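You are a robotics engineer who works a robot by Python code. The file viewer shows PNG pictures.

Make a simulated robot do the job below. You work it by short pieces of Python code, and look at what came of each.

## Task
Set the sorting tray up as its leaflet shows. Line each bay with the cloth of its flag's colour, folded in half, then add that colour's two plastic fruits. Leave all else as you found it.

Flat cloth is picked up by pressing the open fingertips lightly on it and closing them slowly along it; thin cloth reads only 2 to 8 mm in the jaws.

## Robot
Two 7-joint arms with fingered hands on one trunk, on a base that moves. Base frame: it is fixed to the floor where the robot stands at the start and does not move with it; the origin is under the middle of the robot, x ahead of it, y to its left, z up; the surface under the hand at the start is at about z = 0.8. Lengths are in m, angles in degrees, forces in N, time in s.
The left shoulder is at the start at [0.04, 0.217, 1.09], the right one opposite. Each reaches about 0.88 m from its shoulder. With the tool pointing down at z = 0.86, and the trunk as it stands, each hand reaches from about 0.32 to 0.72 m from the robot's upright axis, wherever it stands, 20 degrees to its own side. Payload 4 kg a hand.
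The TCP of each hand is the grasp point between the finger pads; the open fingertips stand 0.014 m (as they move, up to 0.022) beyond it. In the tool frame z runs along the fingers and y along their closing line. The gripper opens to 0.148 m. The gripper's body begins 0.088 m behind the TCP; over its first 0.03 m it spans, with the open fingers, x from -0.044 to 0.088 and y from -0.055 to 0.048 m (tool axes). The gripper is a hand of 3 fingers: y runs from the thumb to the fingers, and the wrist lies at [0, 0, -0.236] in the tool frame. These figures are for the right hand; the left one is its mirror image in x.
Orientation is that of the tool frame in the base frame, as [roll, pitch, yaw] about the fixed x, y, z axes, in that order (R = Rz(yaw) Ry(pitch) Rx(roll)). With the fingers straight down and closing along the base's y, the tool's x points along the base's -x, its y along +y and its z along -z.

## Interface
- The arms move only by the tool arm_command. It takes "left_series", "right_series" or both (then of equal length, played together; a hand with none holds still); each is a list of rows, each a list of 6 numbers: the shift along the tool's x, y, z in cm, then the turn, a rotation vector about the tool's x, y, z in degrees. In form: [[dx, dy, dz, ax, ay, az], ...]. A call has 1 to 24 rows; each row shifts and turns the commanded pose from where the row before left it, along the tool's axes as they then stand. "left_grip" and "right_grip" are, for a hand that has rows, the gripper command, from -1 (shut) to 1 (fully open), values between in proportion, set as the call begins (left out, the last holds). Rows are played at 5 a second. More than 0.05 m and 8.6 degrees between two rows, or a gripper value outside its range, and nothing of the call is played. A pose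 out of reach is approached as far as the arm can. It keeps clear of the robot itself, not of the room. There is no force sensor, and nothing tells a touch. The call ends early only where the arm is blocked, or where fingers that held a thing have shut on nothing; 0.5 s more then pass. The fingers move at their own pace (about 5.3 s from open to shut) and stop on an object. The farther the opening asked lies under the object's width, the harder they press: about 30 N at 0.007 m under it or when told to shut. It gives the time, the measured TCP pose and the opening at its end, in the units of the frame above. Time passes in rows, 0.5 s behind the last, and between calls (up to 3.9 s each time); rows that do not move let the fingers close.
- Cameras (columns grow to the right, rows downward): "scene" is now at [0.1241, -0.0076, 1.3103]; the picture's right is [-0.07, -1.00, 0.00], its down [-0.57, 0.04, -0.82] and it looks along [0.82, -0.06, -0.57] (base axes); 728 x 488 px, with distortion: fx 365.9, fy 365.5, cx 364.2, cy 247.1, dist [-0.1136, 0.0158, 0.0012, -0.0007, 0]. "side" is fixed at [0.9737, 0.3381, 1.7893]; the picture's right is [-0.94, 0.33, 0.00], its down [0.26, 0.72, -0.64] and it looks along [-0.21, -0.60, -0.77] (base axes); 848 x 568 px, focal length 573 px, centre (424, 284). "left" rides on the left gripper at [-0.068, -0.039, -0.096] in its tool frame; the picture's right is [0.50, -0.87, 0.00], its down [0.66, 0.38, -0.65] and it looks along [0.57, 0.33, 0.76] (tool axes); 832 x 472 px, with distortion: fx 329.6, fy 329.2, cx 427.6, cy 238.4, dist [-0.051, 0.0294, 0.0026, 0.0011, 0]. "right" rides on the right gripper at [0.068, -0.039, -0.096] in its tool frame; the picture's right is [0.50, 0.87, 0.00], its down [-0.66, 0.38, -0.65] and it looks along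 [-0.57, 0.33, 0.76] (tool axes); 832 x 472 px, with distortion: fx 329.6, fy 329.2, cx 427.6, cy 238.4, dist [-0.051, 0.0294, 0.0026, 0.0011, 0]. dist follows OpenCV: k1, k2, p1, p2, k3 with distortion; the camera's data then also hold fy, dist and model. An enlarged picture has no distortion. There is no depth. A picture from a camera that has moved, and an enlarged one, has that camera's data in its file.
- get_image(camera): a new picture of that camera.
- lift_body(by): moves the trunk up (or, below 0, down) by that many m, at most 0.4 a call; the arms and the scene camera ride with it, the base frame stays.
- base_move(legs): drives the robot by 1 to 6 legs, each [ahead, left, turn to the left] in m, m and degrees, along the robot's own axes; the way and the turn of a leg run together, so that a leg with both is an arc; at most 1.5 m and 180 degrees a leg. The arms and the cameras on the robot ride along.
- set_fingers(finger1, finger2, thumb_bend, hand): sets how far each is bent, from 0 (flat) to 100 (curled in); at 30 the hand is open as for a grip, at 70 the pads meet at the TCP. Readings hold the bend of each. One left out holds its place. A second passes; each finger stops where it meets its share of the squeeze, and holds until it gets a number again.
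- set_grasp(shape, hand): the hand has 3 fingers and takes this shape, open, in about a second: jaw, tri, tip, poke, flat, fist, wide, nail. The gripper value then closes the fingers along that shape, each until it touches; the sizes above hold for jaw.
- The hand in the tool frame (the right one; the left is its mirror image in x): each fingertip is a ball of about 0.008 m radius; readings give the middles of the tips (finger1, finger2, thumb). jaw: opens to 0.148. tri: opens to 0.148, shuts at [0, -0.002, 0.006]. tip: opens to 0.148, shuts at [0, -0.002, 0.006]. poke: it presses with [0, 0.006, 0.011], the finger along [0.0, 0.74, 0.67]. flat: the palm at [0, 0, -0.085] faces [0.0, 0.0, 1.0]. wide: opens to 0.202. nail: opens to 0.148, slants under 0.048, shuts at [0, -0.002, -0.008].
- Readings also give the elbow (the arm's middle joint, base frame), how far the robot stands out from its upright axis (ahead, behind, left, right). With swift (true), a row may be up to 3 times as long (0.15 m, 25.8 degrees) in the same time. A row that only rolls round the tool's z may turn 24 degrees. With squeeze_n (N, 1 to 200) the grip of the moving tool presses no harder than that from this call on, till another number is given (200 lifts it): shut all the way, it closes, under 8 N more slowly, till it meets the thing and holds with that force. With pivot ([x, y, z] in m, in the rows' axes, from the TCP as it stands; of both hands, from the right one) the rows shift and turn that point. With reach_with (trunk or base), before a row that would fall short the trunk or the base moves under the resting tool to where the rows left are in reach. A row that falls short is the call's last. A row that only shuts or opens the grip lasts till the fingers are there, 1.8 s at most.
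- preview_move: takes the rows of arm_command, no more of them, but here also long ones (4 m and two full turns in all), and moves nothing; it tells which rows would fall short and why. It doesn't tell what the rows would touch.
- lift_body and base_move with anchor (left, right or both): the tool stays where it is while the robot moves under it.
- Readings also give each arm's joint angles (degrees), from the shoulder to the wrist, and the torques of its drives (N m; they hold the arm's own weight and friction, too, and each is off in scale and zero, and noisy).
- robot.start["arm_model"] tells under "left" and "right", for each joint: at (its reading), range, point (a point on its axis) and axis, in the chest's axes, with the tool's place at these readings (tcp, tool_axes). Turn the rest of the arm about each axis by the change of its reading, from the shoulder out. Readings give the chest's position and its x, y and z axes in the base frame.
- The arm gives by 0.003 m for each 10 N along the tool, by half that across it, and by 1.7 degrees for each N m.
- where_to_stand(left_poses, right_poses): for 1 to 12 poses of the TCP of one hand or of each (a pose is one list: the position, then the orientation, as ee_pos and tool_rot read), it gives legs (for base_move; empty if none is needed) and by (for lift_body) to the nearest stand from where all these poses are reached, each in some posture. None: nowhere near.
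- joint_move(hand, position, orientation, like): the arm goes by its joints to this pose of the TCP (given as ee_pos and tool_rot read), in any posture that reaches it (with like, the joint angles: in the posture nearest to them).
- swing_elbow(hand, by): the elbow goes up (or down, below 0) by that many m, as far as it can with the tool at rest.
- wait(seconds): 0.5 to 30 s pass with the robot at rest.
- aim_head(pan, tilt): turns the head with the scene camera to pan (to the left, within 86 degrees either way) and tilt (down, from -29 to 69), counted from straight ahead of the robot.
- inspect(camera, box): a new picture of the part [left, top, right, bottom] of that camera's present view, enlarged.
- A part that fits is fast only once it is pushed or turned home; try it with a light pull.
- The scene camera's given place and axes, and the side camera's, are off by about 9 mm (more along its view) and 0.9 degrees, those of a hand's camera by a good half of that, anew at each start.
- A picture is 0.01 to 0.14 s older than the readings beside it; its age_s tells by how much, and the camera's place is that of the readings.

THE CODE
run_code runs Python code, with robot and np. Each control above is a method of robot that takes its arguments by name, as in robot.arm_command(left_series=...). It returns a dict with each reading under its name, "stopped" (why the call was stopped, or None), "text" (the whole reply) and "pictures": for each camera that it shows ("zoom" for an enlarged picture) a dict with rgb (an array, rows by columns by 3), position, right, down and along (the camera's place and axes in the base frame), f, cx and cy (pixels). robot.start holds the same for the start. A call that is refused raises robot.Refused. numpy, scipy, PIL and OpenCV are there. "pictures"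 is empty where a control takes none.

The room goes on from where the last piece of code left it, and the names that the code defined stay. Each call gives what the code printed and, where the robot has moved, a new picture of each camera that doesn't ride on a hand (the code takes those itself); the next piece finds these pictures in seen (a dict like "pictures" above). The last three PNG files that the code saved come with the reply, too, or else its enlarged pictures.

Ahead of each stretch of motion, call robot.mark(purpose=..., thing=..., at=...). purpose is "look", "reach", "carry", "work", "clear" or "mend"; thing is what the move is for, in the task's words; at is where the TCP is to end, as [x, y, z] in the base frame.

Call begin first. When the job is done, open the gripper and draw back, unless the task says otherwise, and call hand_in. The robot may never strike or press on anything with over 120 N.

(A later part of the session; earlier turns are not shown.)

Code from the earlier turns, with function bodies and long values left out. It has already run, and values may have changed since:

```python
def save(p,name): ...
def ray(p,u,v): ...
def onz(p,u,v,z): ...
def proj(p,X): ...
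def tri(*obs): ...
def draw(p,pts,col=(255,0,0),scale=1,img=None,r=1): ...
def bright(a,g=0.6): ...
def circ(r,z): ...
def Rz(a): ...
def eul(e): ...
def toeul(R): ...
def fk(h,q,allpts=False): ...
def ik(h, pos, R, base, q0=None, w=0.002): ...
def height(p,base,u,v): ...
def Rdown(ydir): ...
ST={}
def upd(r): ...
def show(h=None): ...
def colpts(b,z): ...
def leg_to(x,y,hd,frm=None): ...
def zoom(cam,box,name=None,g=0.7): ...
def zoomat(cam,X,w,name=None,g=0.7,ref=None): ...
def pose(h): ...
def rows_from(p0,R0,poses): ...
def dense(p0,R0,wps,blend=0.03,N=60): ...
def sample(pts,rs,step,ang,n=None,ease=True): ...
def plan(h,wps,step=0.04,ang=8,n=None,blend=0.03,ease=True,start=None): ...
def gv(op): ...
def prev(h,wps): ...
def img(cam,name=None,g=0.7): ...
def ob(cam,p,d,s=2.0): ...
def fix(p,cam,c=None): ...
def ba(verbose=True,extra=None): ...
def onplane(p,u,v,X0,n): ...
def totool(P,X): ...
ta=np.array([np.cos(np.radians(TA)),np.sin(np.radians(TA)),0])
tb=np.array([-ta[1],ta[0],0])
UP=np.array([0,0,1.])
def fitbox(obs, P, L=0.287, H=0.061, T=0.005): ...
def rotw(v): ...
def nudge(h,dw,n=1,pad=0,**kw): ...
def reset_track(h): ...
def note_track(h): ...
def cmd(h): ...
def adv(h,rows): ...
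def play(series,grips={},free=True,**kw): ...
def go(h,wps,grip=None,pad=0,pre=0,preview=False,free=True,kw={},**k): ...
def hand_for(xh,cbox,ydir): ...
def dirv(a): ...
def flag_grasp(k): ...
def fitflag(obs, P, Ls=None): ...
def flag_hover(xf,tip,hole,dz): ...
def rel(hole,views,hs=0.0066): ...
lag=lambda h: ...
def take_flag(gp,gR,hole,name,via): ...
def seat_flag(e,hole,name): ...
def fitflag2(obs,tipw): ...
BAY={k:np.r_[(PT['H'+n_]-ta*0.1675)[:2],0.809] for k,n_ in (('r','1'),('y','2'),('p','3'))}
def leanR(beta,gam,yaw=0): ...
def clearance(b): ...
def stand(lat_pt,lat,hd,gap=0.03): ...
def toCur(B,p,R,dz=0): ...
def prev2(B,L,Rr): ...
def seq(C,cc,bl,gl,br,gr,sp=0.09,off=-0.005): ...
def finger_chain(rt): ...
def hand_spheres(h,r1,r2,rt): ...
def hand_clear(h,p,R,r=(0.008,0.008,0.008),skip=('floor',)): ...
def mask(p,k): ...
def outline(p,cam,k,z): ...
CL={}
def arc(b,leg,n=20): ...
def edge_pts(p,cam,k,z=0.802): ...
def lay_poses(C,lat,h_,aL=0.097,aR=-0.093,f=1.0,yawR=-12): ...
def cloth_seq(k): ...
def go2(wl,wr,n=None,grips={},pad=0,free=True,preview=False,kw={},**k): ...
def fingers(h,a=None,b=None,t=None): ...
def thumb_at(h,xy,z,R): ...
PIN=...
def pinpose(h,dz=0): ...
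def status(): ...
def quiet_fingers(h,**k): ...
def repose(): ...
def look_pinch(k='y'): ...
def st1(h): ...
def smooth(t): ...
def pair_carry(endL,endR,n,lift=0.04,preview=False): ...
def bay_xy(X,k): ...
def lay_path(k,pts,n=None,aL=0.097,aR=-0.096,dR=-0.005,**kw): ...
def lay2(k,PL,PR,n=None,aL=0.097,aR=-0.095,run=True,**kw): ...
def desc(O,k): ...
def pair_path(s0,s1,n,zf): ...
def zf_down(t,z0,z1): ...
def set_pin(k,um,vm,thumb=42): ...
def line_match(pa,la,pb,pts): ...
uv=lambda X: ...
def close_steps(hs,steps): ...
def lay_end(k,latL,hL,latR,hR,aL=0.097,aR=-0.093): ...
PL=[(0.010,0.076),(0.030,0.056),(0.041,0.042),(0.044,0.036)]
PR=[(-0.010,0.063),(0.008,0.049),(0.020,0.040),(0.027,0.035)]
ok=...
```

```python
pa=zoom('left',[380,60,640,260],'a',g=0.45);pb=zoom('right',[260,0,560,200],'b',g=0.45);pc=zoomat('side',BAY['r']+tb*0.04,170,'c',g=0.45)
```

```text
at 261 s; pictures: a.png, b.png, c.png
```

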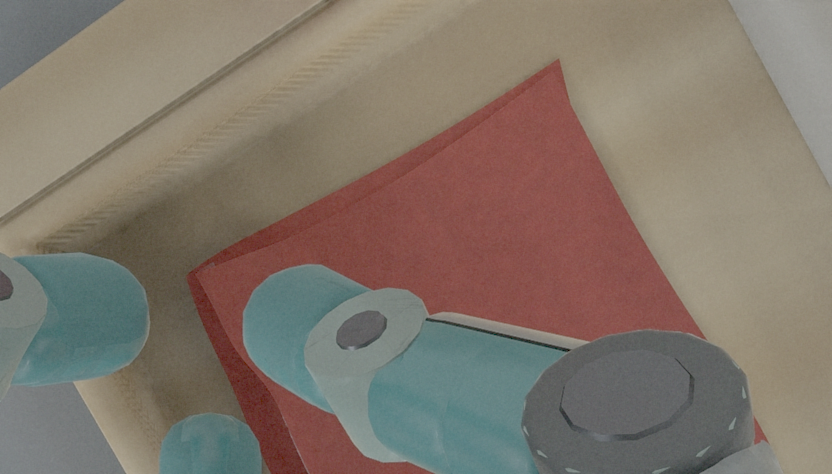

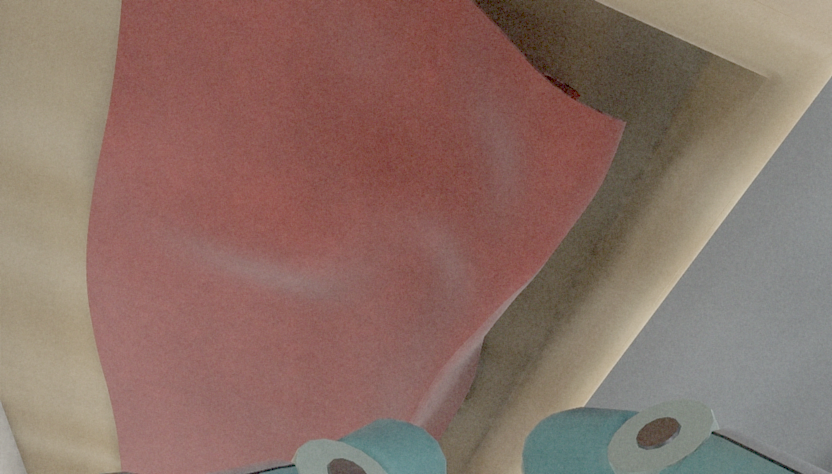

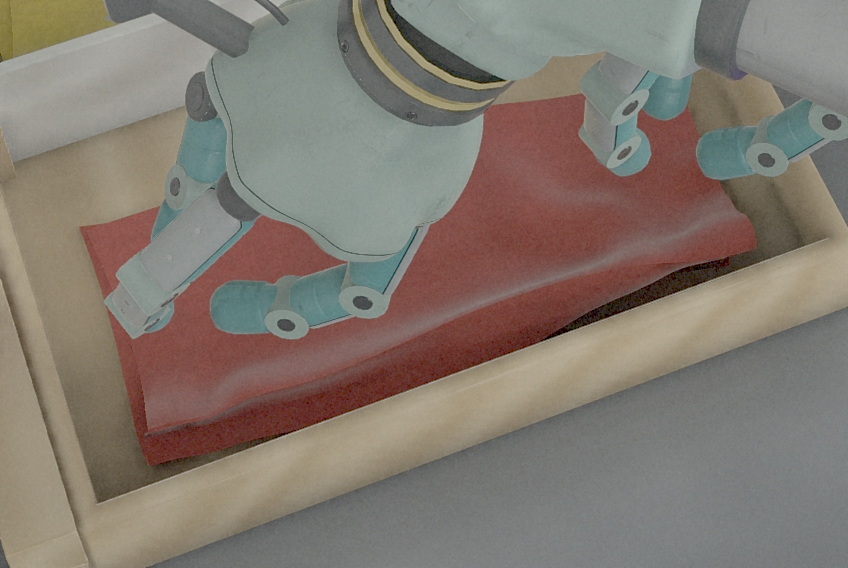

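```python
qa,qb,qc=fix(pa,'left'),fix(pb,'right'),fix(pc,'side')
for nm,obs in (('near upper crest',[(qb,625,123),(qc,756,247)]),('near lower crest',[(qb,580,96),(qc,729,265)]),('far upper',[(qa,203,272),(qc,147,433)]),('far lower',[(qa,190,274),(qc,150,465)]),('far corner',[(qa,558,60),(qc,81,226)])):
    X,e=tri(*obs);print(nm,bay_xy(X,'r'),e)
for X in line_match(qb,((527,285),(420,410)),qc,[(680,255),(620,268),(560,285),(480,310)]): print(bay_xy(X,'r'))
zoom('scene',[245,170,365,280],'a',g=0.45);
```

```text
near upper crest [-0.121  0.074  0.021] [0.0006, 0.0006]
near lower crest [-0.112  0.067  0.003] [0.0006, 0.0006]
far upper [0.12  0.056 0.012] [0.0008, 0.0008]
far lower [ 0.123  0.061 -0.002] [0.0001, 0.0001]
far corner [ 0.12  -0.053 -0.002] [0.0001, 0.0001]
[-0.091  0.07   0.029]
[-0.067  0.066  0.027]
[-0.044  0.062  0.024]
[-0.012  0.058  0.019]
at 261 s; pictures: a.png
```

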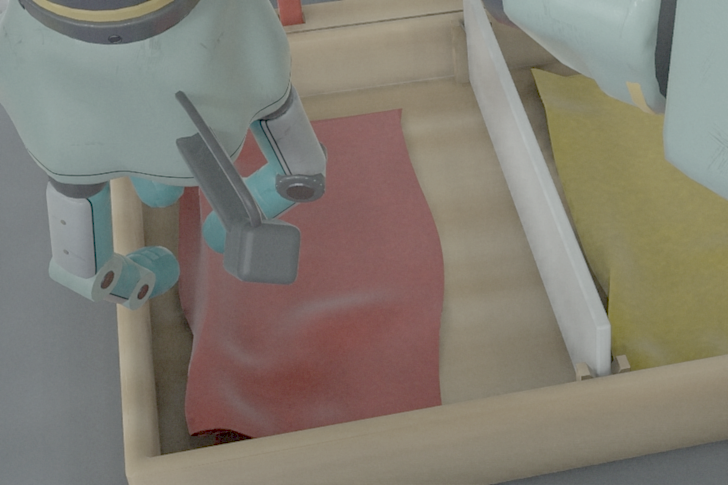

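```python
ph=zoom('scene',[245,170,365,280],'a',g=0.45);qh=fix(ph,'scene')
print(ph['rgb'].shape)
for px in [(401,110),(410,160),(425,200),(440,245),(443,290),(440,340),(441,403)]: print(px,bay_xy(onz(qh,*px,0.811),'r'))
for px in [(121,5),(112,100),(88,230),(92,320),(121,460)]: print('r',px,bay_xy(onz(qb,*px,0.811),'r'))
zoomat('side',BAY['r']-ta*0.1,80,'c',g=0.45);zoom('scene',[262,245,312,278],'b',g=0.4);
```

```text
(485, 728, 3)
(401, 110) [ 0.118 -0.05   0.002]
(410, 160) [ 0.071 -0.047  0.002]
(425, 200) [ 0.035 -0.049  0.002]
(440, 245) [-0.002 -0.05   0.002]
(443, 290) [-0.036 -0.045  0.002]
(440, 340) [-0.07  -0.038  0.002]
(441, 403) [-0.11  -0.031  0.002]
r (121, 5) [-0.094 -0.031  0.002]
r (112, 100) [-0.071 -0.035  0.002]
r (88, 230) [-0.028 -0.046  0.002]
r (92, 320) [ 0.011 -0.049  0.002]
r (121, 460) [ 0.095 -0.047  0.002]
at 261 s; pictures: a.png, c.png, b.png
```

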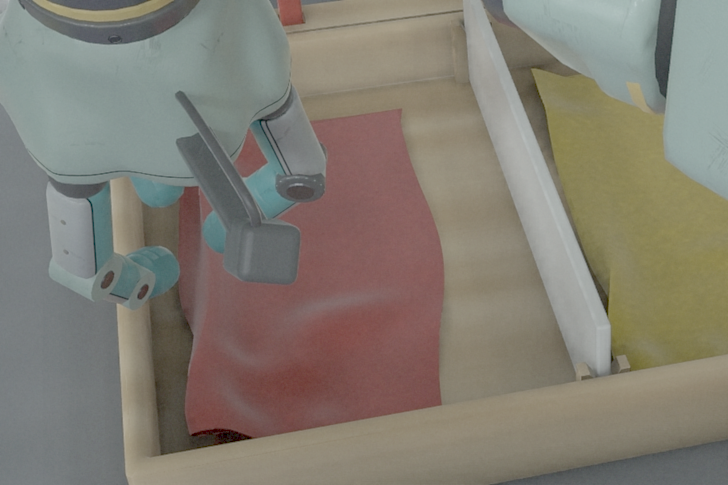

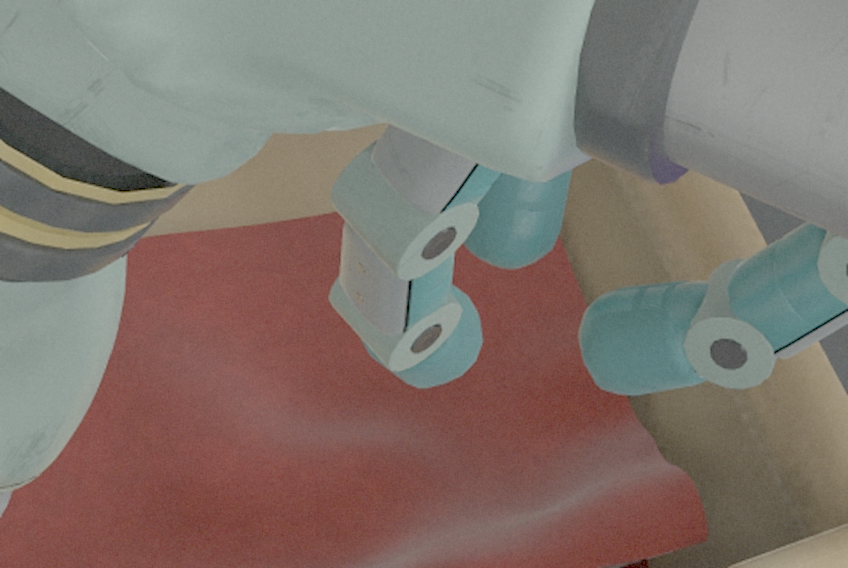

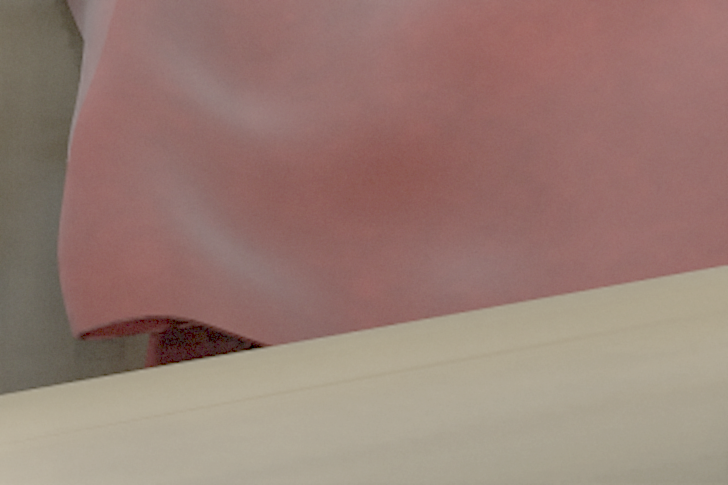

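```python
def tips_world(h,p,R): return np.array([p+R@np.array(t) for t in ST[h+'_fingertips']])
for gam in (0,-8,-14):
  for lat in (0.030,0.036):
    R=leanR(20,gam,-12);p=BAY['r']+ta*(-0.060)+tb*lat+UP*0.02
    T=tips_world('right',p,R);p=p+UP*(0.809+0.005+0.008-T[:,2].min());T=tips_world('right',p,R)
    print(gam,lat,bay_xy(p,'r'),[list(bay_xy(t,'r')) for t in T],hand_clear('right',p,R,(0.019,0.0235,0.014)))
    prev('right',[(p+UP*0.04,R),(p,R)])
```

```text
0 0.03 [-0.06   0.03   0.023] [[np.float64(-0.072), np.float64(0.043), np.float64(0.013)], [np.float64(-0.037), np.float64(0.038), np.float64(0.025)], [np.float64(-0.061), np.float64(0.016), np.float64(0.017)]] ('left', 18, 5)
right hand would fall short: row 1, 2 (row 1: joint 2 at its end (1 is at the shoulder); short by 0.03 m and 1.0 degrees; no clear posture reaches the last pose from here; it does with the base 0.1 m ahead and 0.0 to the left; it does with the tool turned by [9.0, -12.0, 3.0] degrees about the base axes; with reach_with the robot looks for a place from which the rows are in reach)
right fingertips at the last pose, as now bent (base frame): [[0.803, -0.25, 0.823], [0.837, -0.254, 0.835], [0.815, -0.276, 0.826]]
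0 0.036 [-0.06   0.036  0.023] [[np.float64(-0.072), np.float64(0.049), np.float64(0.013)], [np.float64(-0.037), np.float64(0.044), np.float64(0.025)], [np.float64(-0.061), np.float64(0.022), np.float64(0.017)]] ('left', 13, 5)
right hand would fall short: row 1, 2 (row 1: joint 2 at its end (1 is at the shoulder); short by 0.035 m and 1.0 degrees; no clear posture reaches the last pose from here; it does with the base 0.1 m ahead and 0.0 to the left; it does with the tool turned by [9.0, -12.0, 3.0] degrees about the base axes; with reach_with the robot looks for a place from which the rows are in reach)
right fingertips at the last pose, as now bent (base frame): [[0.803, -0.244, 0.823], [0.837, -0.248, 0.835], [0.815, -0.27, 0.826]]
-8 0.03 [-0.06   0.03   0.022] [[np.float64(-0.072), np.float64(0.044), np.float64(0.013)], [np.float64(-0.037), np.float64(0.038), np.float64(0.025)], [np.float64(-0.06), np.float64(0.017), np.float64(0.014)]] ('left', 23, 5)
every row is in reach
right fingertips at the last pose, as now bent (base frame): [[0.803, -0.249, 0.823], [0.837, -0.253, 0.834], [0.816, -0.275, 0.823]]
-8 0.036 [-0.06   0.036  0.022] [[np.float64(-0.072), np.float64(0.05), np.float64(0.013)], [np.float64(-0.037), np.float64(0.044), np.float64(0.025)], [np.float64(-0.06), np.float64(0.023), np.float64(0.014)]] ('left', 18, 5)
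every row is in reach
right fingertips at the last pose, as now bent (base frame): [[0.802, -0.243, 0.823], [0.836, -0.247, 0.834], [0.815, -0.269, 0.823]]
-14 0.03 [-0.06   0.03   0.022] [[np.float64(-0.073), np.float64(0.044), np.float64(0.015)], [np.float64(-0.038), np.float64(0.039), np.float64(0.026)], [np.float64(-0.06), np.float64(0.018), np.float64(0.013)]] ('near', 25, 5)
every row is in reach
right fingertips at the last pose, as now bent (base frame): [[0.802, -0.249, 0.825], [0.836, -0.253, 0.835], [0.816, -0.274, 0.822]]
-14 0.036 [-0.06   0.036  0.022] [[np.float64(-0.073), np.float64(0.05), np.float64(0.015)], [np.float64(-0.038), np.float64(0.045), np.float64(0.026)], [np.float64(-0.06), np.float64(0.024), np.float64(0.013)]] ('left', 21, 5)
every row is in reach
right fingertips at the last pose, as now bent (base frame): [[0.802, -0.243, 0.825], [0.836, -0.247, 0.835], [0.816, -0.268, 0.822]]
at 261 s; pictures: scene, side
```

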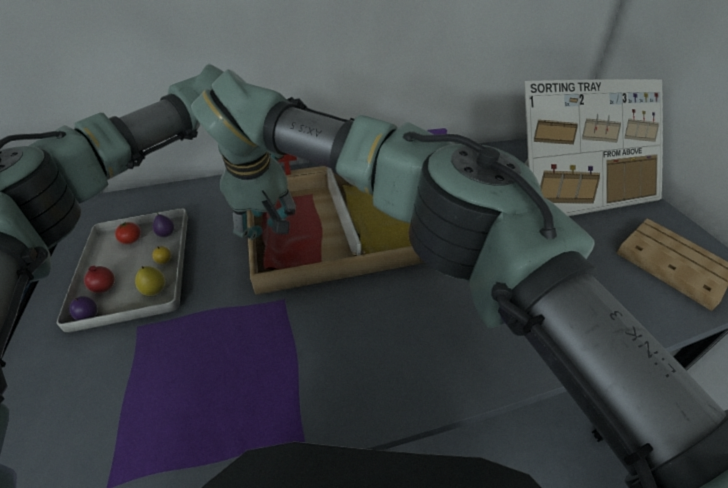

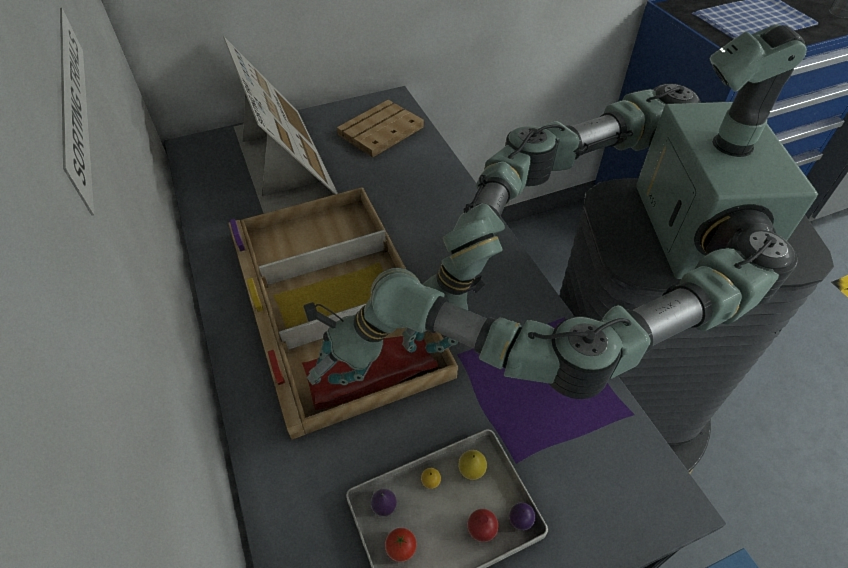

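```python
R=leanR(20,-8,-12);p=BAY['r']+ta*(-0.066)+tb*0.038+UP*0.0215
print(hand_clear('right',p,R,(0.019,0.0235,0.014)))
robot.mark(purpose='work',thing='red cloth',at=[float(x) for x in p])
go('right',[(p+UP*0.035,R),(p,R)],n=7,blend=0.01)
zoom('scene',[245,170,365,280],'b',g=0.45)
robot.mark(purpose='clear',thing='red cloth',at=[float(x) for x in p+UP*0.08-ta*0.025])
go('right',[(p+UP*0.03,R),(p+UP*0.083-ta*0.028,leanR(22,-4,-12))],n=5,blend=0.01)
pb=zoom('right',[260,0,560,200],'a',g=0.45);pc=zoomat('side',BAY['r']+tb*0.04,170,'c',g=0.45);ph=zoom('scene',[245,170,365,280],'b',g=0.45)
```

```text
('left', 16, 5)
right rows 7 at [ 0.8088 -0.2549  0.8308] meas-cmd mm [-0.1 -0.6  0.3] deg [-0.04  0.1  -0.12] open 0.0139
right rows 5 at [ 0.7805 -0.2561  0.9139] meas-cmd mm [-0.5 -0.2  0.4] deg [-0.18  0.07  0.03] open 0.0139
at 266 s; pictures: scene, side, a.png, c.png, b.png
```

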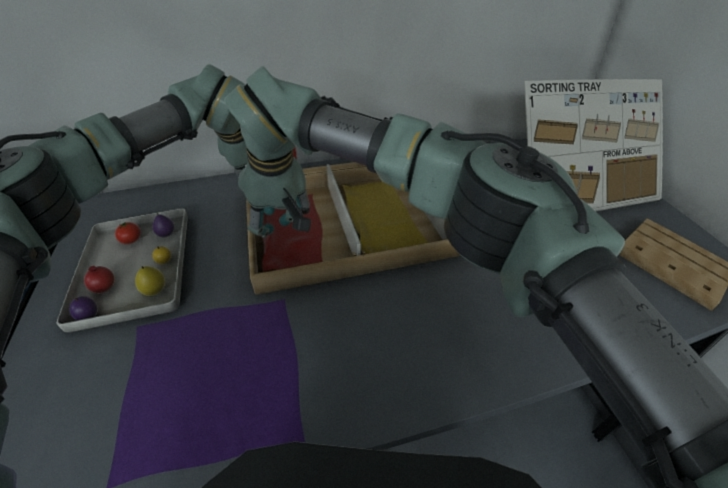

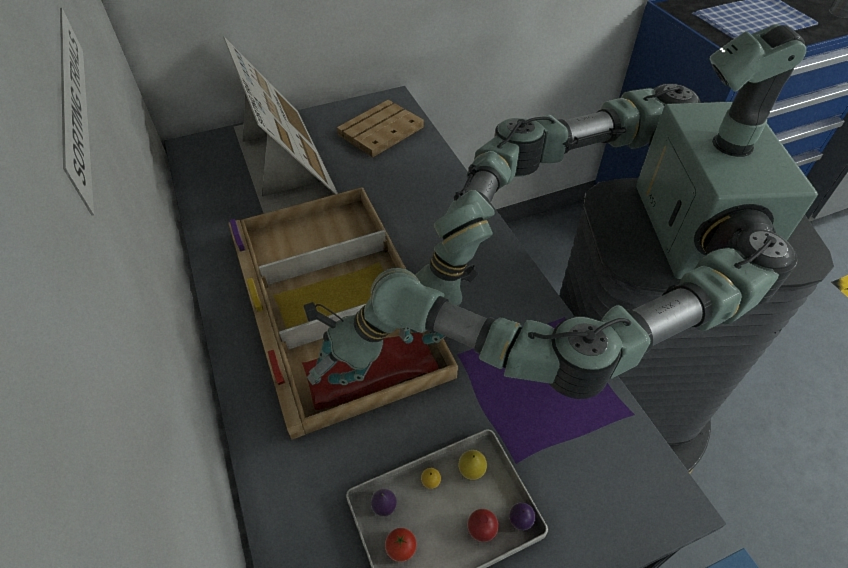

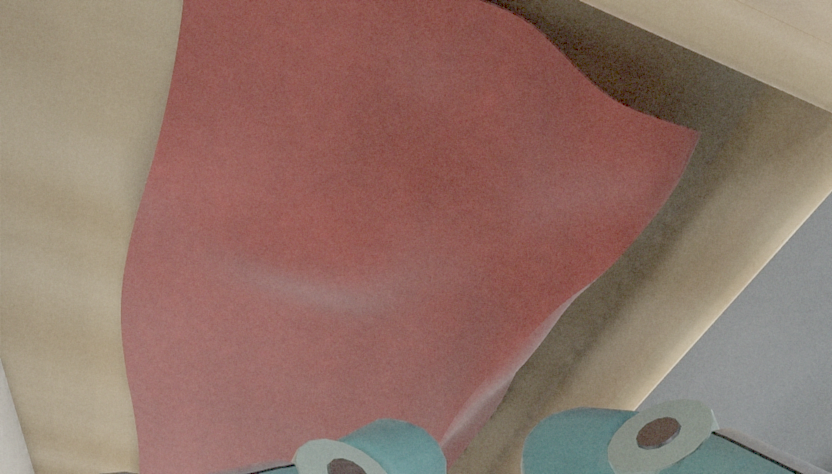

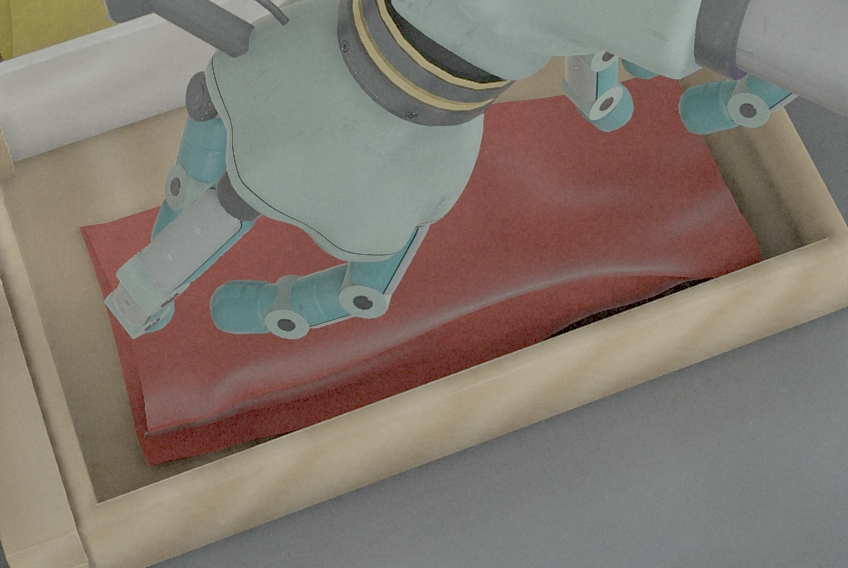

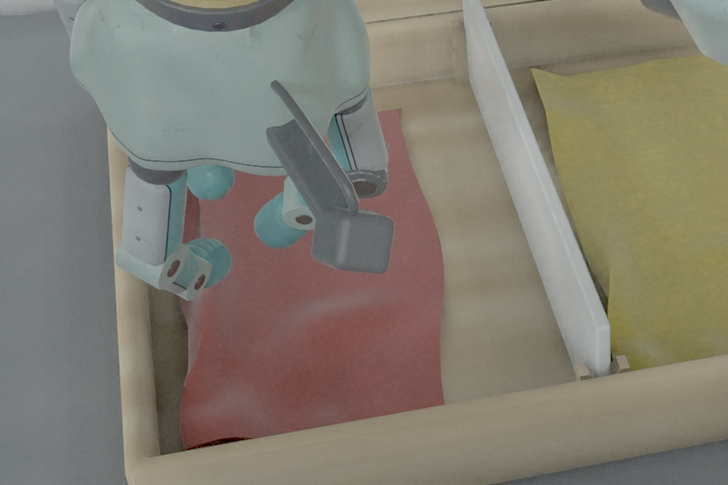

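```python
qb,qc=fix(pb,'right'),fix(pc,'side')
X,e=tri((qb,699,131),(qc,762,262));print(bay_xy(X,'r'),e)
ph=zoom('scene',[95,285,320,488],'a',g=0.5);print('purple head');desc(edge_pts(ph,'scene','p'),'p')
set_pin('p',-0.003,0.002);print(PIN)
b0=ST['robot x, y, heading']
for B in (None,(b0[0],b0[1],-5),(b0[0],b0[1],3),(b0[0],b0[1],10),(b0[0],b0[1]+0.06,-10),(b0[0],b0[1]+0.12,-17)):
    mid=lay_poses(BAY['r'],0.05,0.13)
    L=[pinpose('left',0.1),pinpose('left'),pinpose('left',0.18)];R_=[pinpose('right',0.1),pinpose('right'),pinpose('right',0.18)]
    print(B,None if B is None else round(clearance(B),3),prev2(B,L,R_))
```

```text
[-0.122  0.076  0.013] [0.0011, 0.0011]
purple head
far-left [0.1202 0.126 ] [ 0.6829 -0.0038  0.802 ]
far-right [ 0.1208 -0.1207] [ 0.6968 -0.2501  0.802 ]
near-left [-0.1313  0.1274] [ 0.4317 -0.0159  0.802 ]
near-right [-0.1229 -0.1214] [ 0.4534 -0.2639  0.802 ]
lat -0.1 u range -0.1192 0.1204
lat -0.05 u range -0.1185 0.124
lat 0 u range -0.1245 0.1283
lat 0.05 u range -0.1229 0.1252
lat 0.1 u range -0.1271 0.1211
u -0.1 lat range -0.121 0.1261
u -0.05 lat range -0.1242 0.1259
u 0 lat range -0.1288 0.125
u 0.05 lat range -0.1268 0.1216
u 0.1 lat range -0.1225 0.1247
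{'left': {'p': array([ 0.5346, -0.0408,  0.8122]), 'tilt': 0.7, 'yd': 183.07735967636108}, 'right': {'p': array([ 0.5448, -0.2306,  0.8122]), 'tilt': 0.7, 'yd': 183.07735967636108}}
None None ['every row is in reach']
(0.1505, -0.2798, -5) 0.031 ['every row is in reach']
(0.1505, -0.2798, 3) 0.035 ['every row is in reach']
(0.1505, -0.2798, 10) 0.031 ['every row is in reach']
(0.1505, -0.2198, -10) 0.027 ['every row is in reach']
(0.1505, -0.1598, -17) 0.025 ['every row is in reach']
at 266 s; pictures: scene, side, a.png
```

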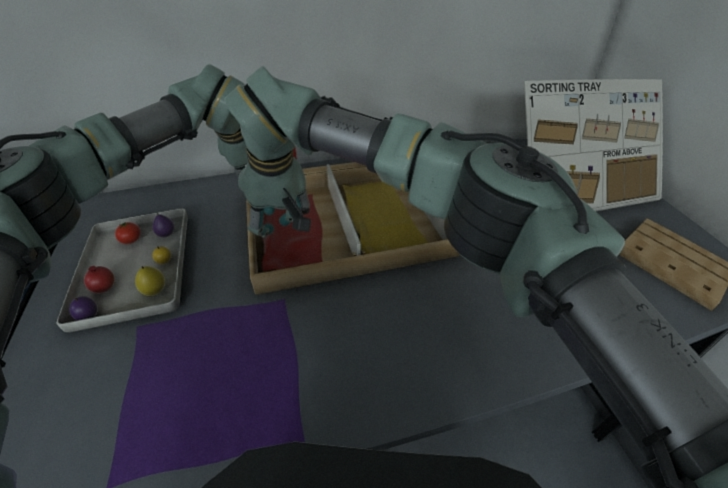

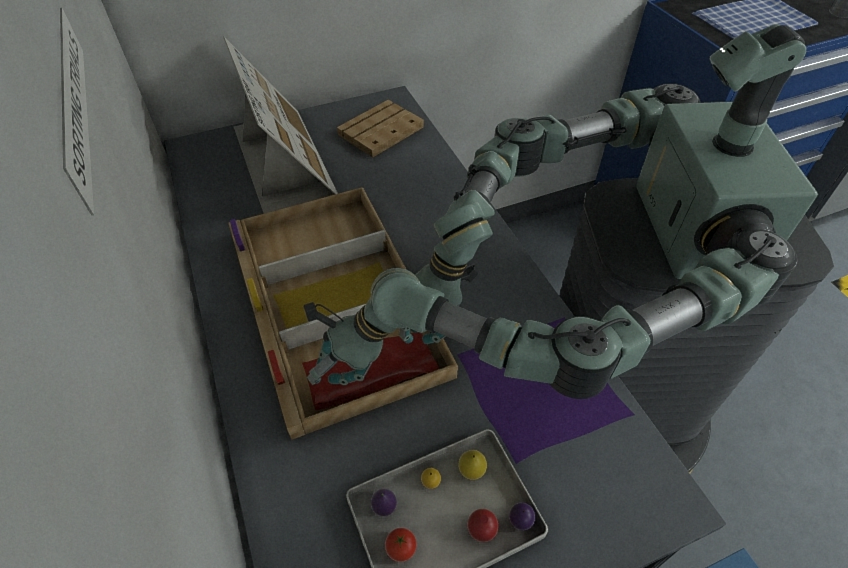

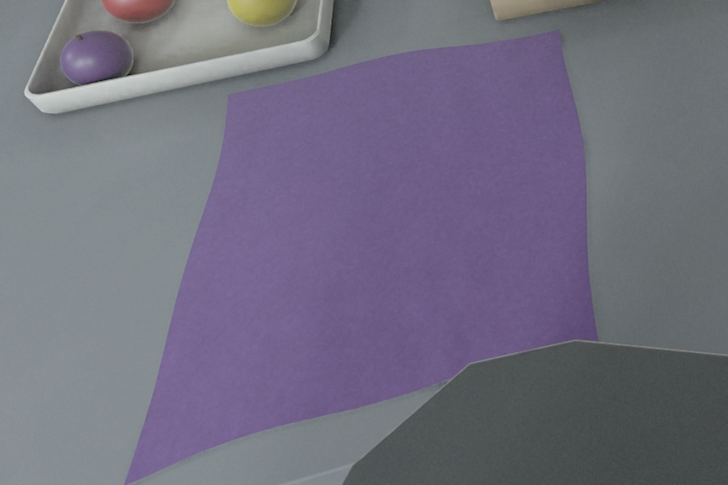

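```python
FRh=zoom('scene',[45,195,205,340],'fh',g=0.6);FRs=zoom('side',[335,420,560,568],'fs',g=0.6)
set_pin('p',-0.003-0.005,0.002,thumb=34)
for h in PIN: PIN[h]['tilt']=1.2
print(PIN)
A,B_=pair_path((cmd('left'),cmd('right')),(pinpose('left',0.014),pinpose('right',0.014)),21,zf_down)
for dz in (0.007,0.002,0.0): A.append(pinpose('left',dz));B_.append(pinpose('right',dz))
cl=[(hand_clear('left',*a,(0.012,0.012,0.075))[1],hand_clear('right',*b,(0.012,0.012,0.075))[1]) for a,b in zip(A,B_)];print(np.min(cl,0))
S={'left':rows_from(*cmd('left'),A),'right':rows_from(*cmd('right'),B_)}
print('max step',max(np.linalg.norm(r[:3]) for s in S.values() for r in s),max(np.linalg.norm(r[3:]) for s in S.values() for r in s))
t=robot.preview_move(left_series=S['left'],right_series=S['right'])['text'];print(t)
if 'every row is in reach' in t and np.min(cl)>15:
    robot.mark(purpose='reach',thing='purple cloth',at=[float(x) for x in PIN['left']['p']])
    fingers('left',68,68,34);fingers('right',68,68,34)
    play(S,free=False);status()
    look_pinch('p')
```

```text
{'left': {'p': array([ 0.5222, -0.0415,  0.8122]), 'tilt': 1.2, 'yd': 183.07735967636108}, 'right': {'p': array([ 0.5324, -0.2312,  0.8122]), 'tilt': 1.2, 'yd': 183.07735967636108}}
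[52 54]
max step 3.363055336377103 7.014260194421224
every row is in reach
left fingertips at the last pose, as now bent (base frame): [[0.512, -0.025, 0.806], [0.514, -0.058, 0.806], [0.538, -0.04, 0.805]]
right fingertips at the last pose, as now bent (base frame): [[0.523, -0.248, 0.807], [0.52, -0.212, 0.807], [0.546, -0.23, 0.806]]
left t 266.8 [68.0, 68.0, 36.0] [[-0.0109, 0.0062, 0.0066], [0.0099, 0.0065, 0.0059], [0.0003, -0.0748, 0.0063]] 0.0662
right t 268.1 [68.0, 68.0, 35.0] [[0.0104, 0.006, 0.0068], [-0.01, 0.0063, 0.0059], [-0.0004, -0.0771, 0.0059]] 0.069
left rows 24 at [ 0.5214 -0.041   0.8151] meas-cmd mm [-0.8  0.5  2.9] deg [ 0.22 -0.29 -0.18] open 0.0685
right rows 24 at [ 0.5312 -0.2315  0.8152] meas-cmd mm [-1.2 -0.3  3. ] deg [ 0.42 -0.28 -0.08] open 0.0694
left z 0.8151 lag [-0.8  0.5  2.9] tilt cmd 1.2 is 0.9 tips z [0.0066, 0.0059, 0.0062] thumb r -0.0771 tq [-0.18, -0.31]
right z 0.8152 lag [-1.2 -0.3  3. ] tilt cmd 1.2 is 0.9 tips z [0.0068, 0.0059, 0.0069] thumb r -0.078 tq [-0.02, -0.02]
[array([ 0.6924, -0.0826,  0.802 ]), array([ 0.6982, -0.2507,  0.802 ])]
at 273 s; pictures: scene, side, a.png, b.png, c.png
```

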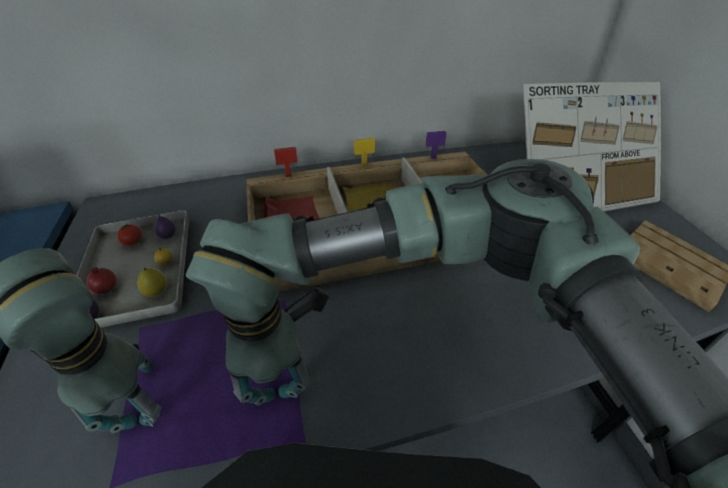

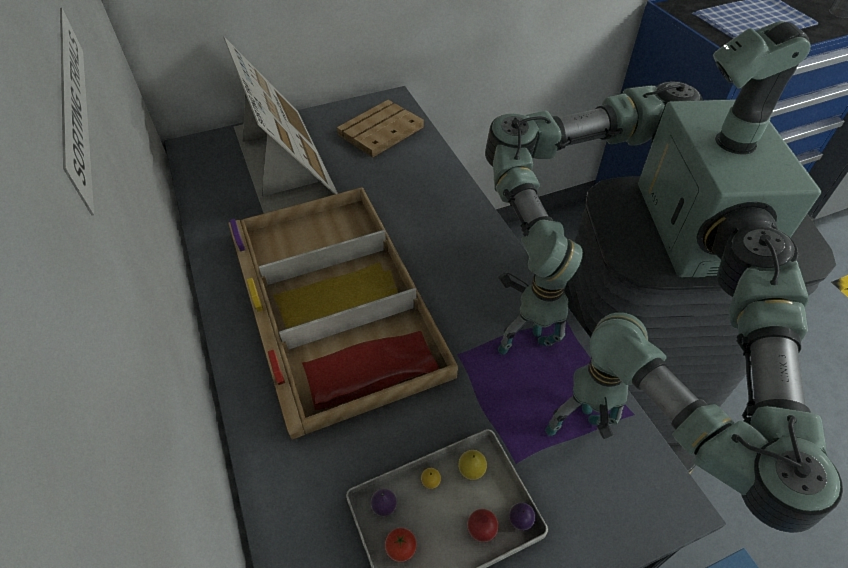

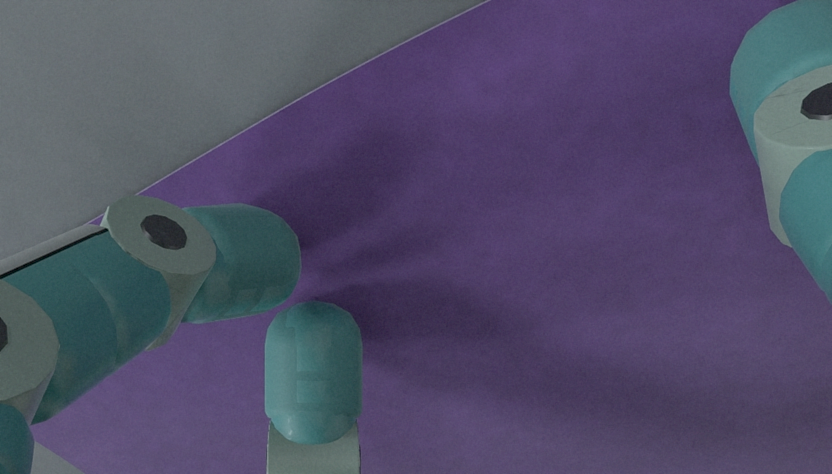

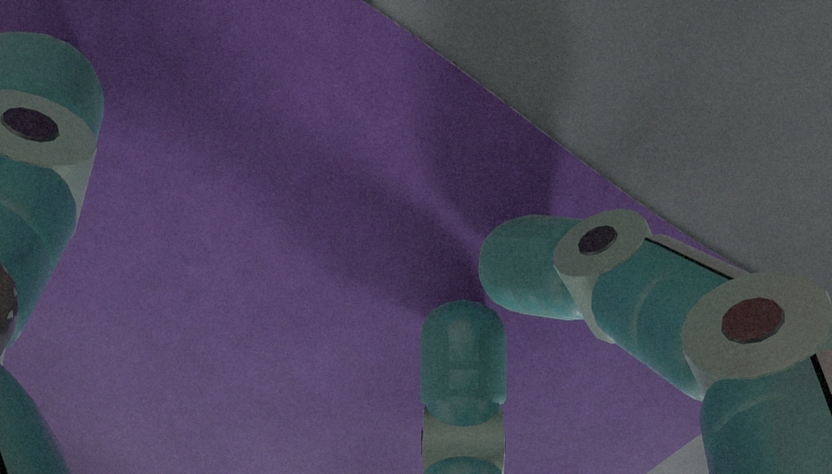

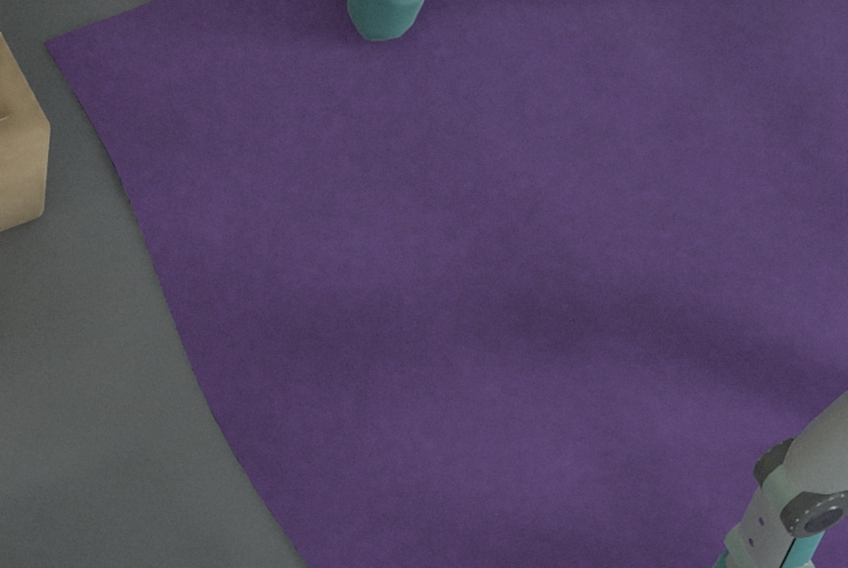

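```python
cc,ang=CL['p'];ang=float(ang);u=dirv(ang);v=dirv(ang+90)
def look_p():
    zoom('left',[300,50,660,300],'a',g=0.5);zoom('right',[220,50,580,300],'b',g=0.5)
    pz=zoomat('side',cc+[0.02,0,0.8],220,'c',g=0.5);X=np.array([uv(o) for o in edge_pts(pz,'side','p')])
    print('far-left',X[np.argmax(X[:,0]+X[:,1])],'far-right',X[np.argmax(X[:,0]-X[:,1])],'near-left',X[np.argmax(-X[:,0]+X[:,1])],'near-right',X[np.argmax(-X[:,0]-X[:,1])])
robot.mark(purpose='work',thing='purple cloth',at=[float(x) for x in PIN['left']['p']])
close_steps(['left','right'],(40,))
look_p()
```

```text
left z 0.8150 drag lag -0.7 tilt cmd 1.2 is 1.0 thumb [0.0003, -0.0638, 0.0062] tq [-0.22, -0.33]
right z 0.8150 drag lag -0.8 tilt cmd 1.2 is 1.1 thumb [-0.0002, -0.0655, 0.0061] tq [0.02, 0.05]
far-left [0.1206 0.1098 0.802 ] far-right [ 0.1195 -0.1214  0.802 ] near-left [-0.0496  0.1253  0.802 ] near-right [-0.1284 -0.1121  0.802 ]
at 275 s; pictures: scene, side, a.png, b.png, c.png
```

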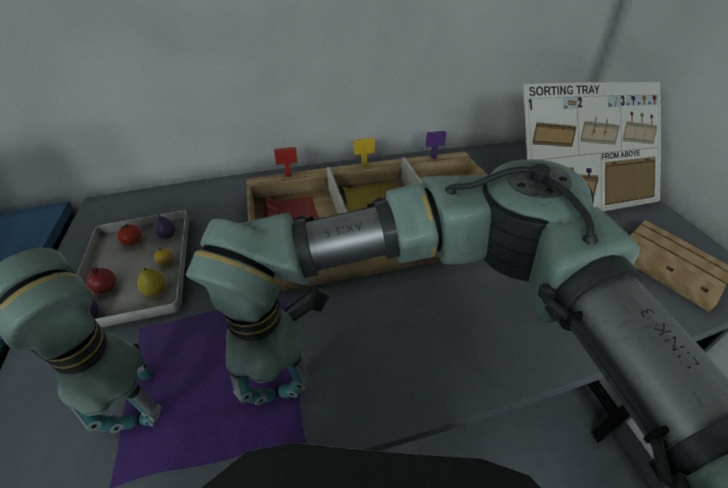

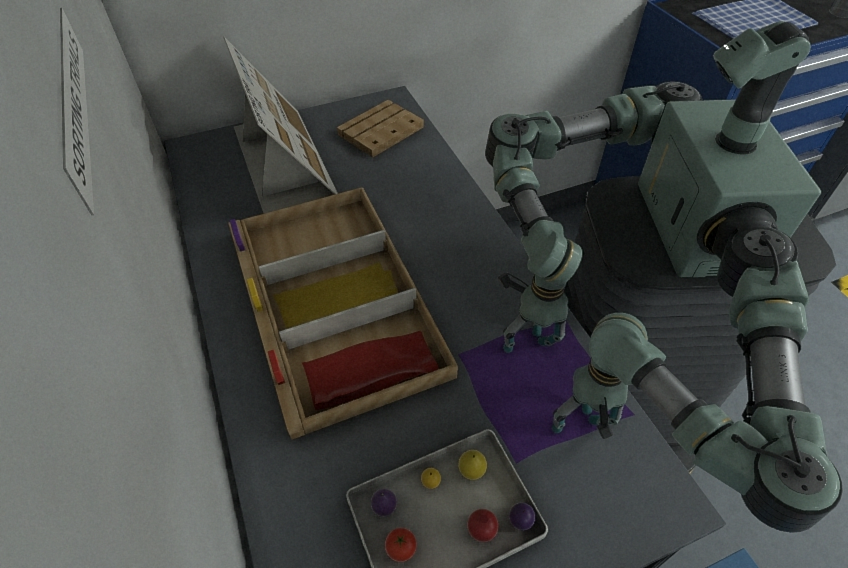

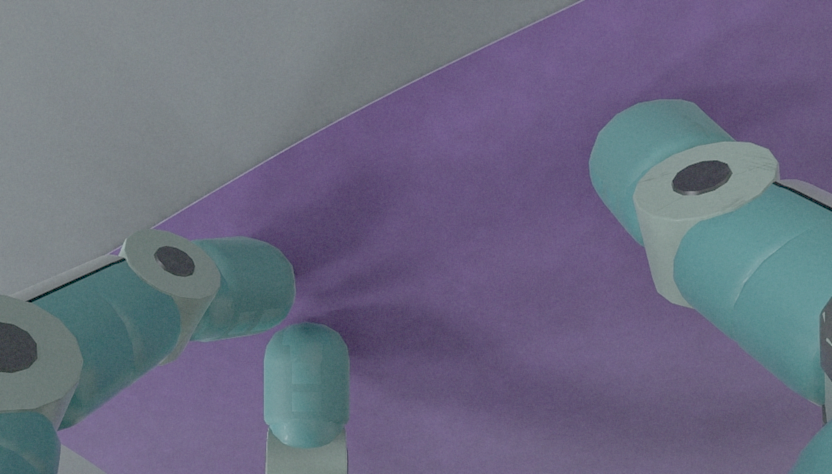

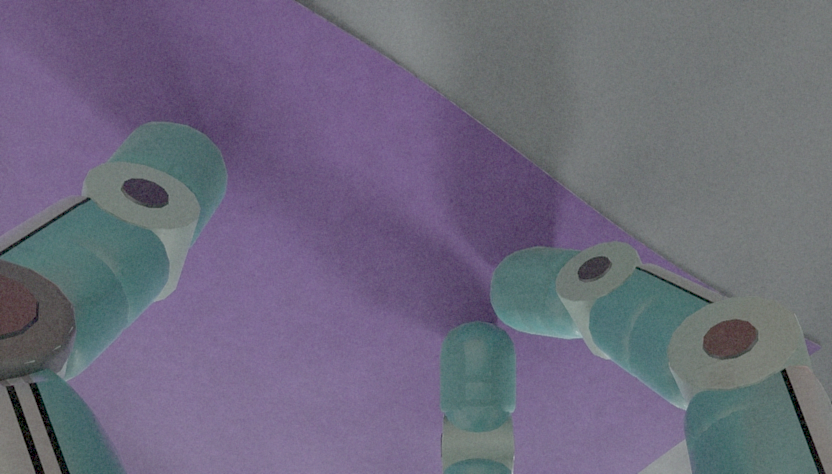

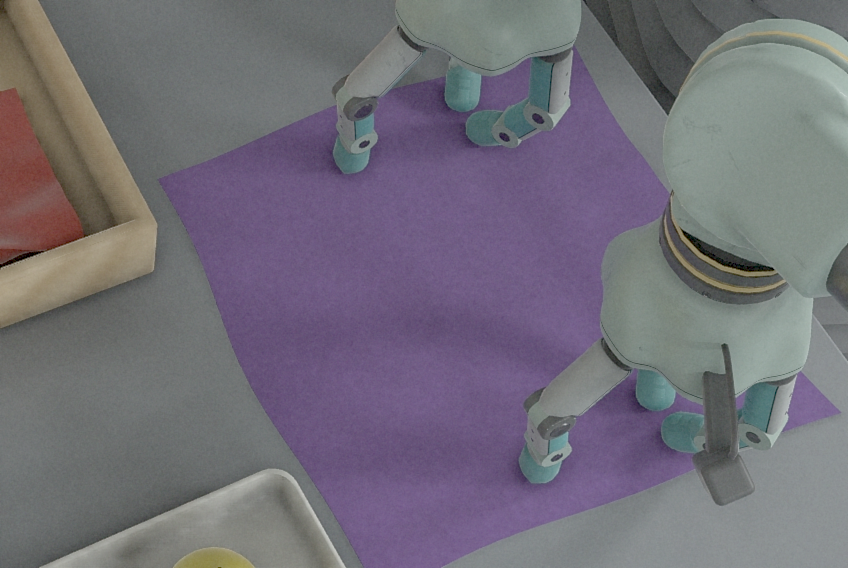

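```python
for h in PIN: quiet_fingers(h,thumb_bend=35)
for h in PIN: PIN[h]['tilt']=1.9
repose();status()
close_steps(['left','right'],(40,))
look_p()
```

```text
left rows 1 at [ 0.5218 -0.0408  0.8152] meas-cmd mm [-0.4  0.7  3. ] deg [ 0.03 -0.6  -0.28] open 0.0669
right rows 1 at [ 0.5314 -0.2313  0.8149] meas-cmd mm [-1.  -0.1  2.7] deg [ 0.22 -0.29 -0.08] open 0.0723
left z 0.8152 lag [-0.4  0.7  3. ] tilt cmd 1.9 is 1.3 tips z [0.0059, 0.0059, 0.0057] thumb r -0.0756 tq [-0.38, -0.32]
right z 0.8149 lag [-1.  -0.1  2.7] tilt cmd 1.9 is 1.6 tips z [0.0068, 0.0062, 0.0045] thumb r -0.0809 tq [-0.21, 0.1]
left z 0.8152 drag lag 0.1 tilt cmd 1.9 is 1.6 thumb [0.0007, -0.0659, 0.0052] tq [0.09, -0.11]
right z 0.8150 drag lag -0.2 tilt cmd 1.9 is 1.3 thumb [0.0001, -0.0669, 0.0065] tq [0.13, 0.23]
far-left [0.1061 0.1159 0.802 ] far-right [ 0.1085 -0.12    0.802 ] near-left [-0.0269  0.1201  0.802 ] near-right [-0.1286 -0.1125  0.802 ]
at 280 s; pictures: scene, side, a.png, b.png, c.png
```

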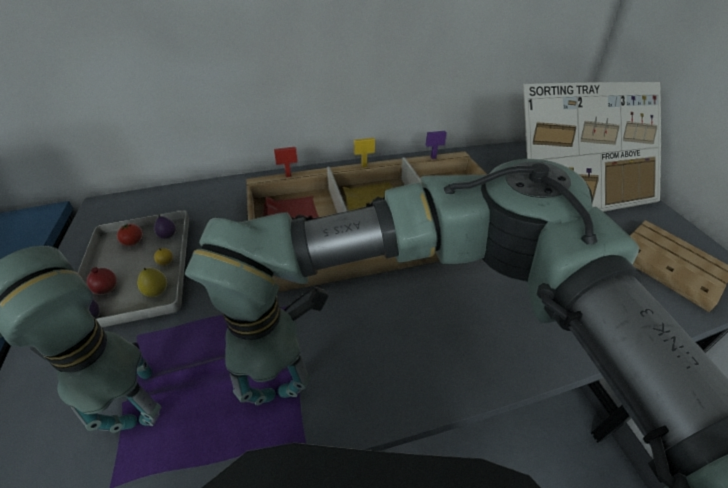

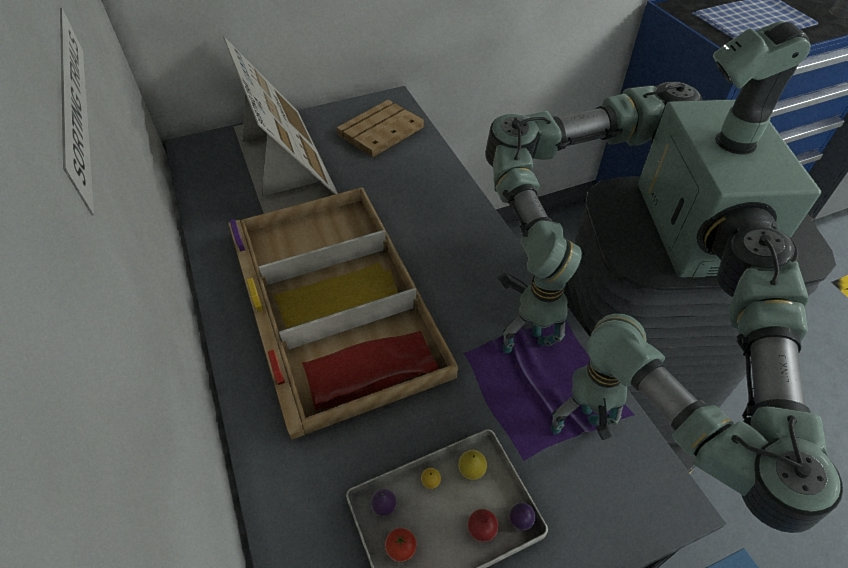

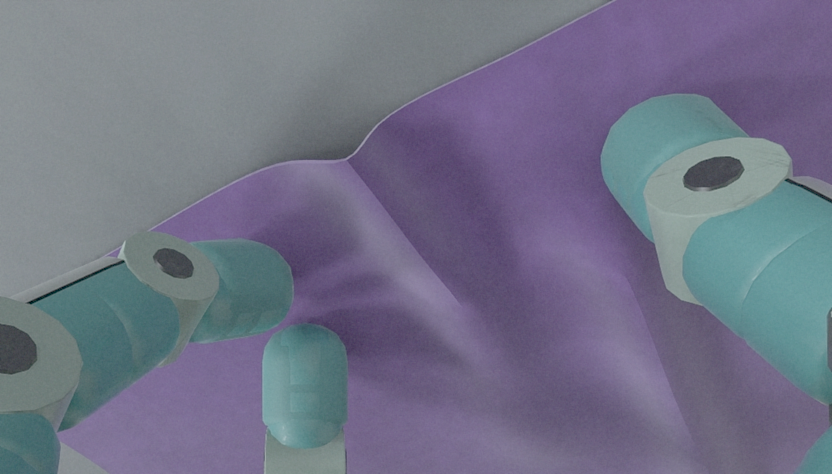

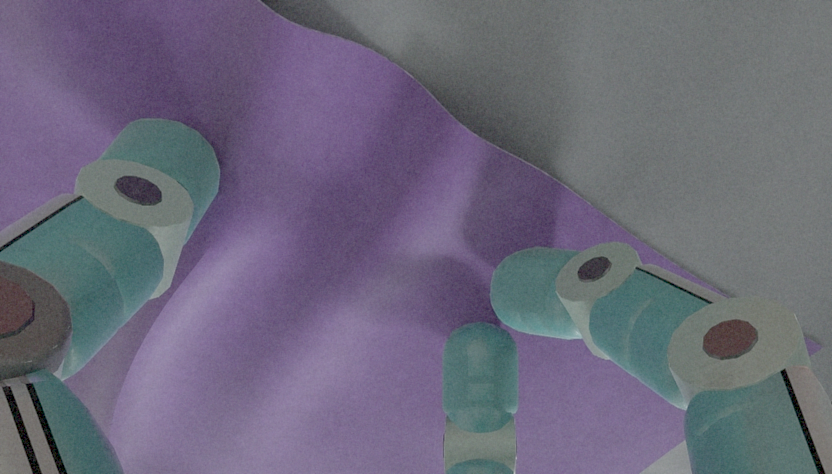

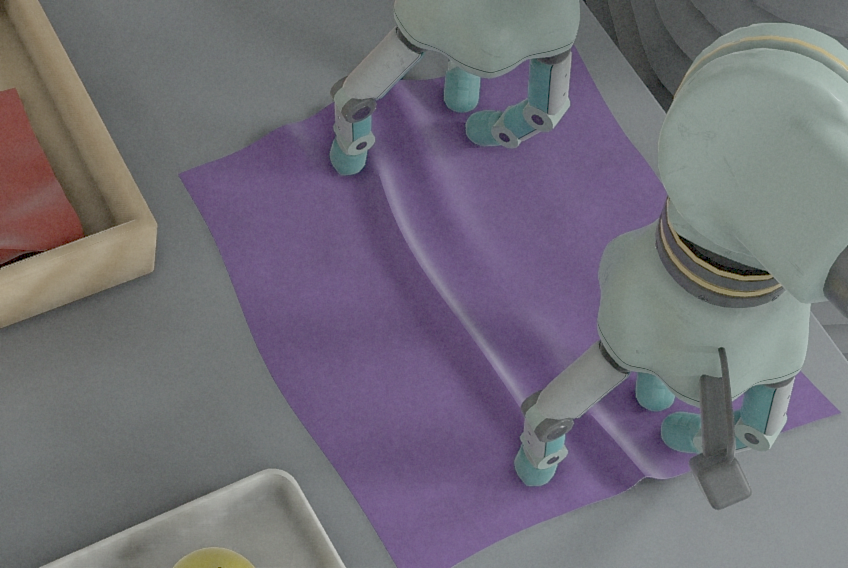

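```python
close_steps(['left','right'],(46,52))
look_p()
```

```text
left z 0.8152 drag lag 0.1 tilt cmd 1.9 is 1.6 thumb [-0.0004, -0.0554, 0.0045] tq [0.15, -0.11]
right z 0.8150 drag lag -0.1 tilt cmd 1.9 is 1.3 thumb [-0.0001, -0.0551, 0.0043] tq [0.15, 0.19]
left z 0.8157 drag lag 2.7 tilt cmd 1.9 is 0.8 thumb [0.0004, -0.0474, 0.0062] tq [1.32, 0.68]
right z 0.8154 drag lag 1.3 tilt cmd 1.9 is 0.9 thumb [-0.0003, -0.0466, 0.0065] tq [0.6, 0.22]
left rows 1 at [ 0.524  -0.0413  0.8153] meas-cmd mm [1.8 0.2 3.1] deg [-0.15 -0.93 -0.08] open 0.0378
right rows 1 at [ 0.5336 -0.2311  0.8154] meas-cmd mm [1.2 0.1 3.2] deg [ 0.15 -0.99 -0.18] open 0.0386
far-left [0.0862 0.1242 0.802 ] far-right [ 0.0875 -0.1211  0.802 ] near-left [-0.0269  0.1195  0.802 ] near-right [-0.1283 -0.1134  0.802 ]
at 284 s; pictures: scene, side, a.png, b.png, c.png
```

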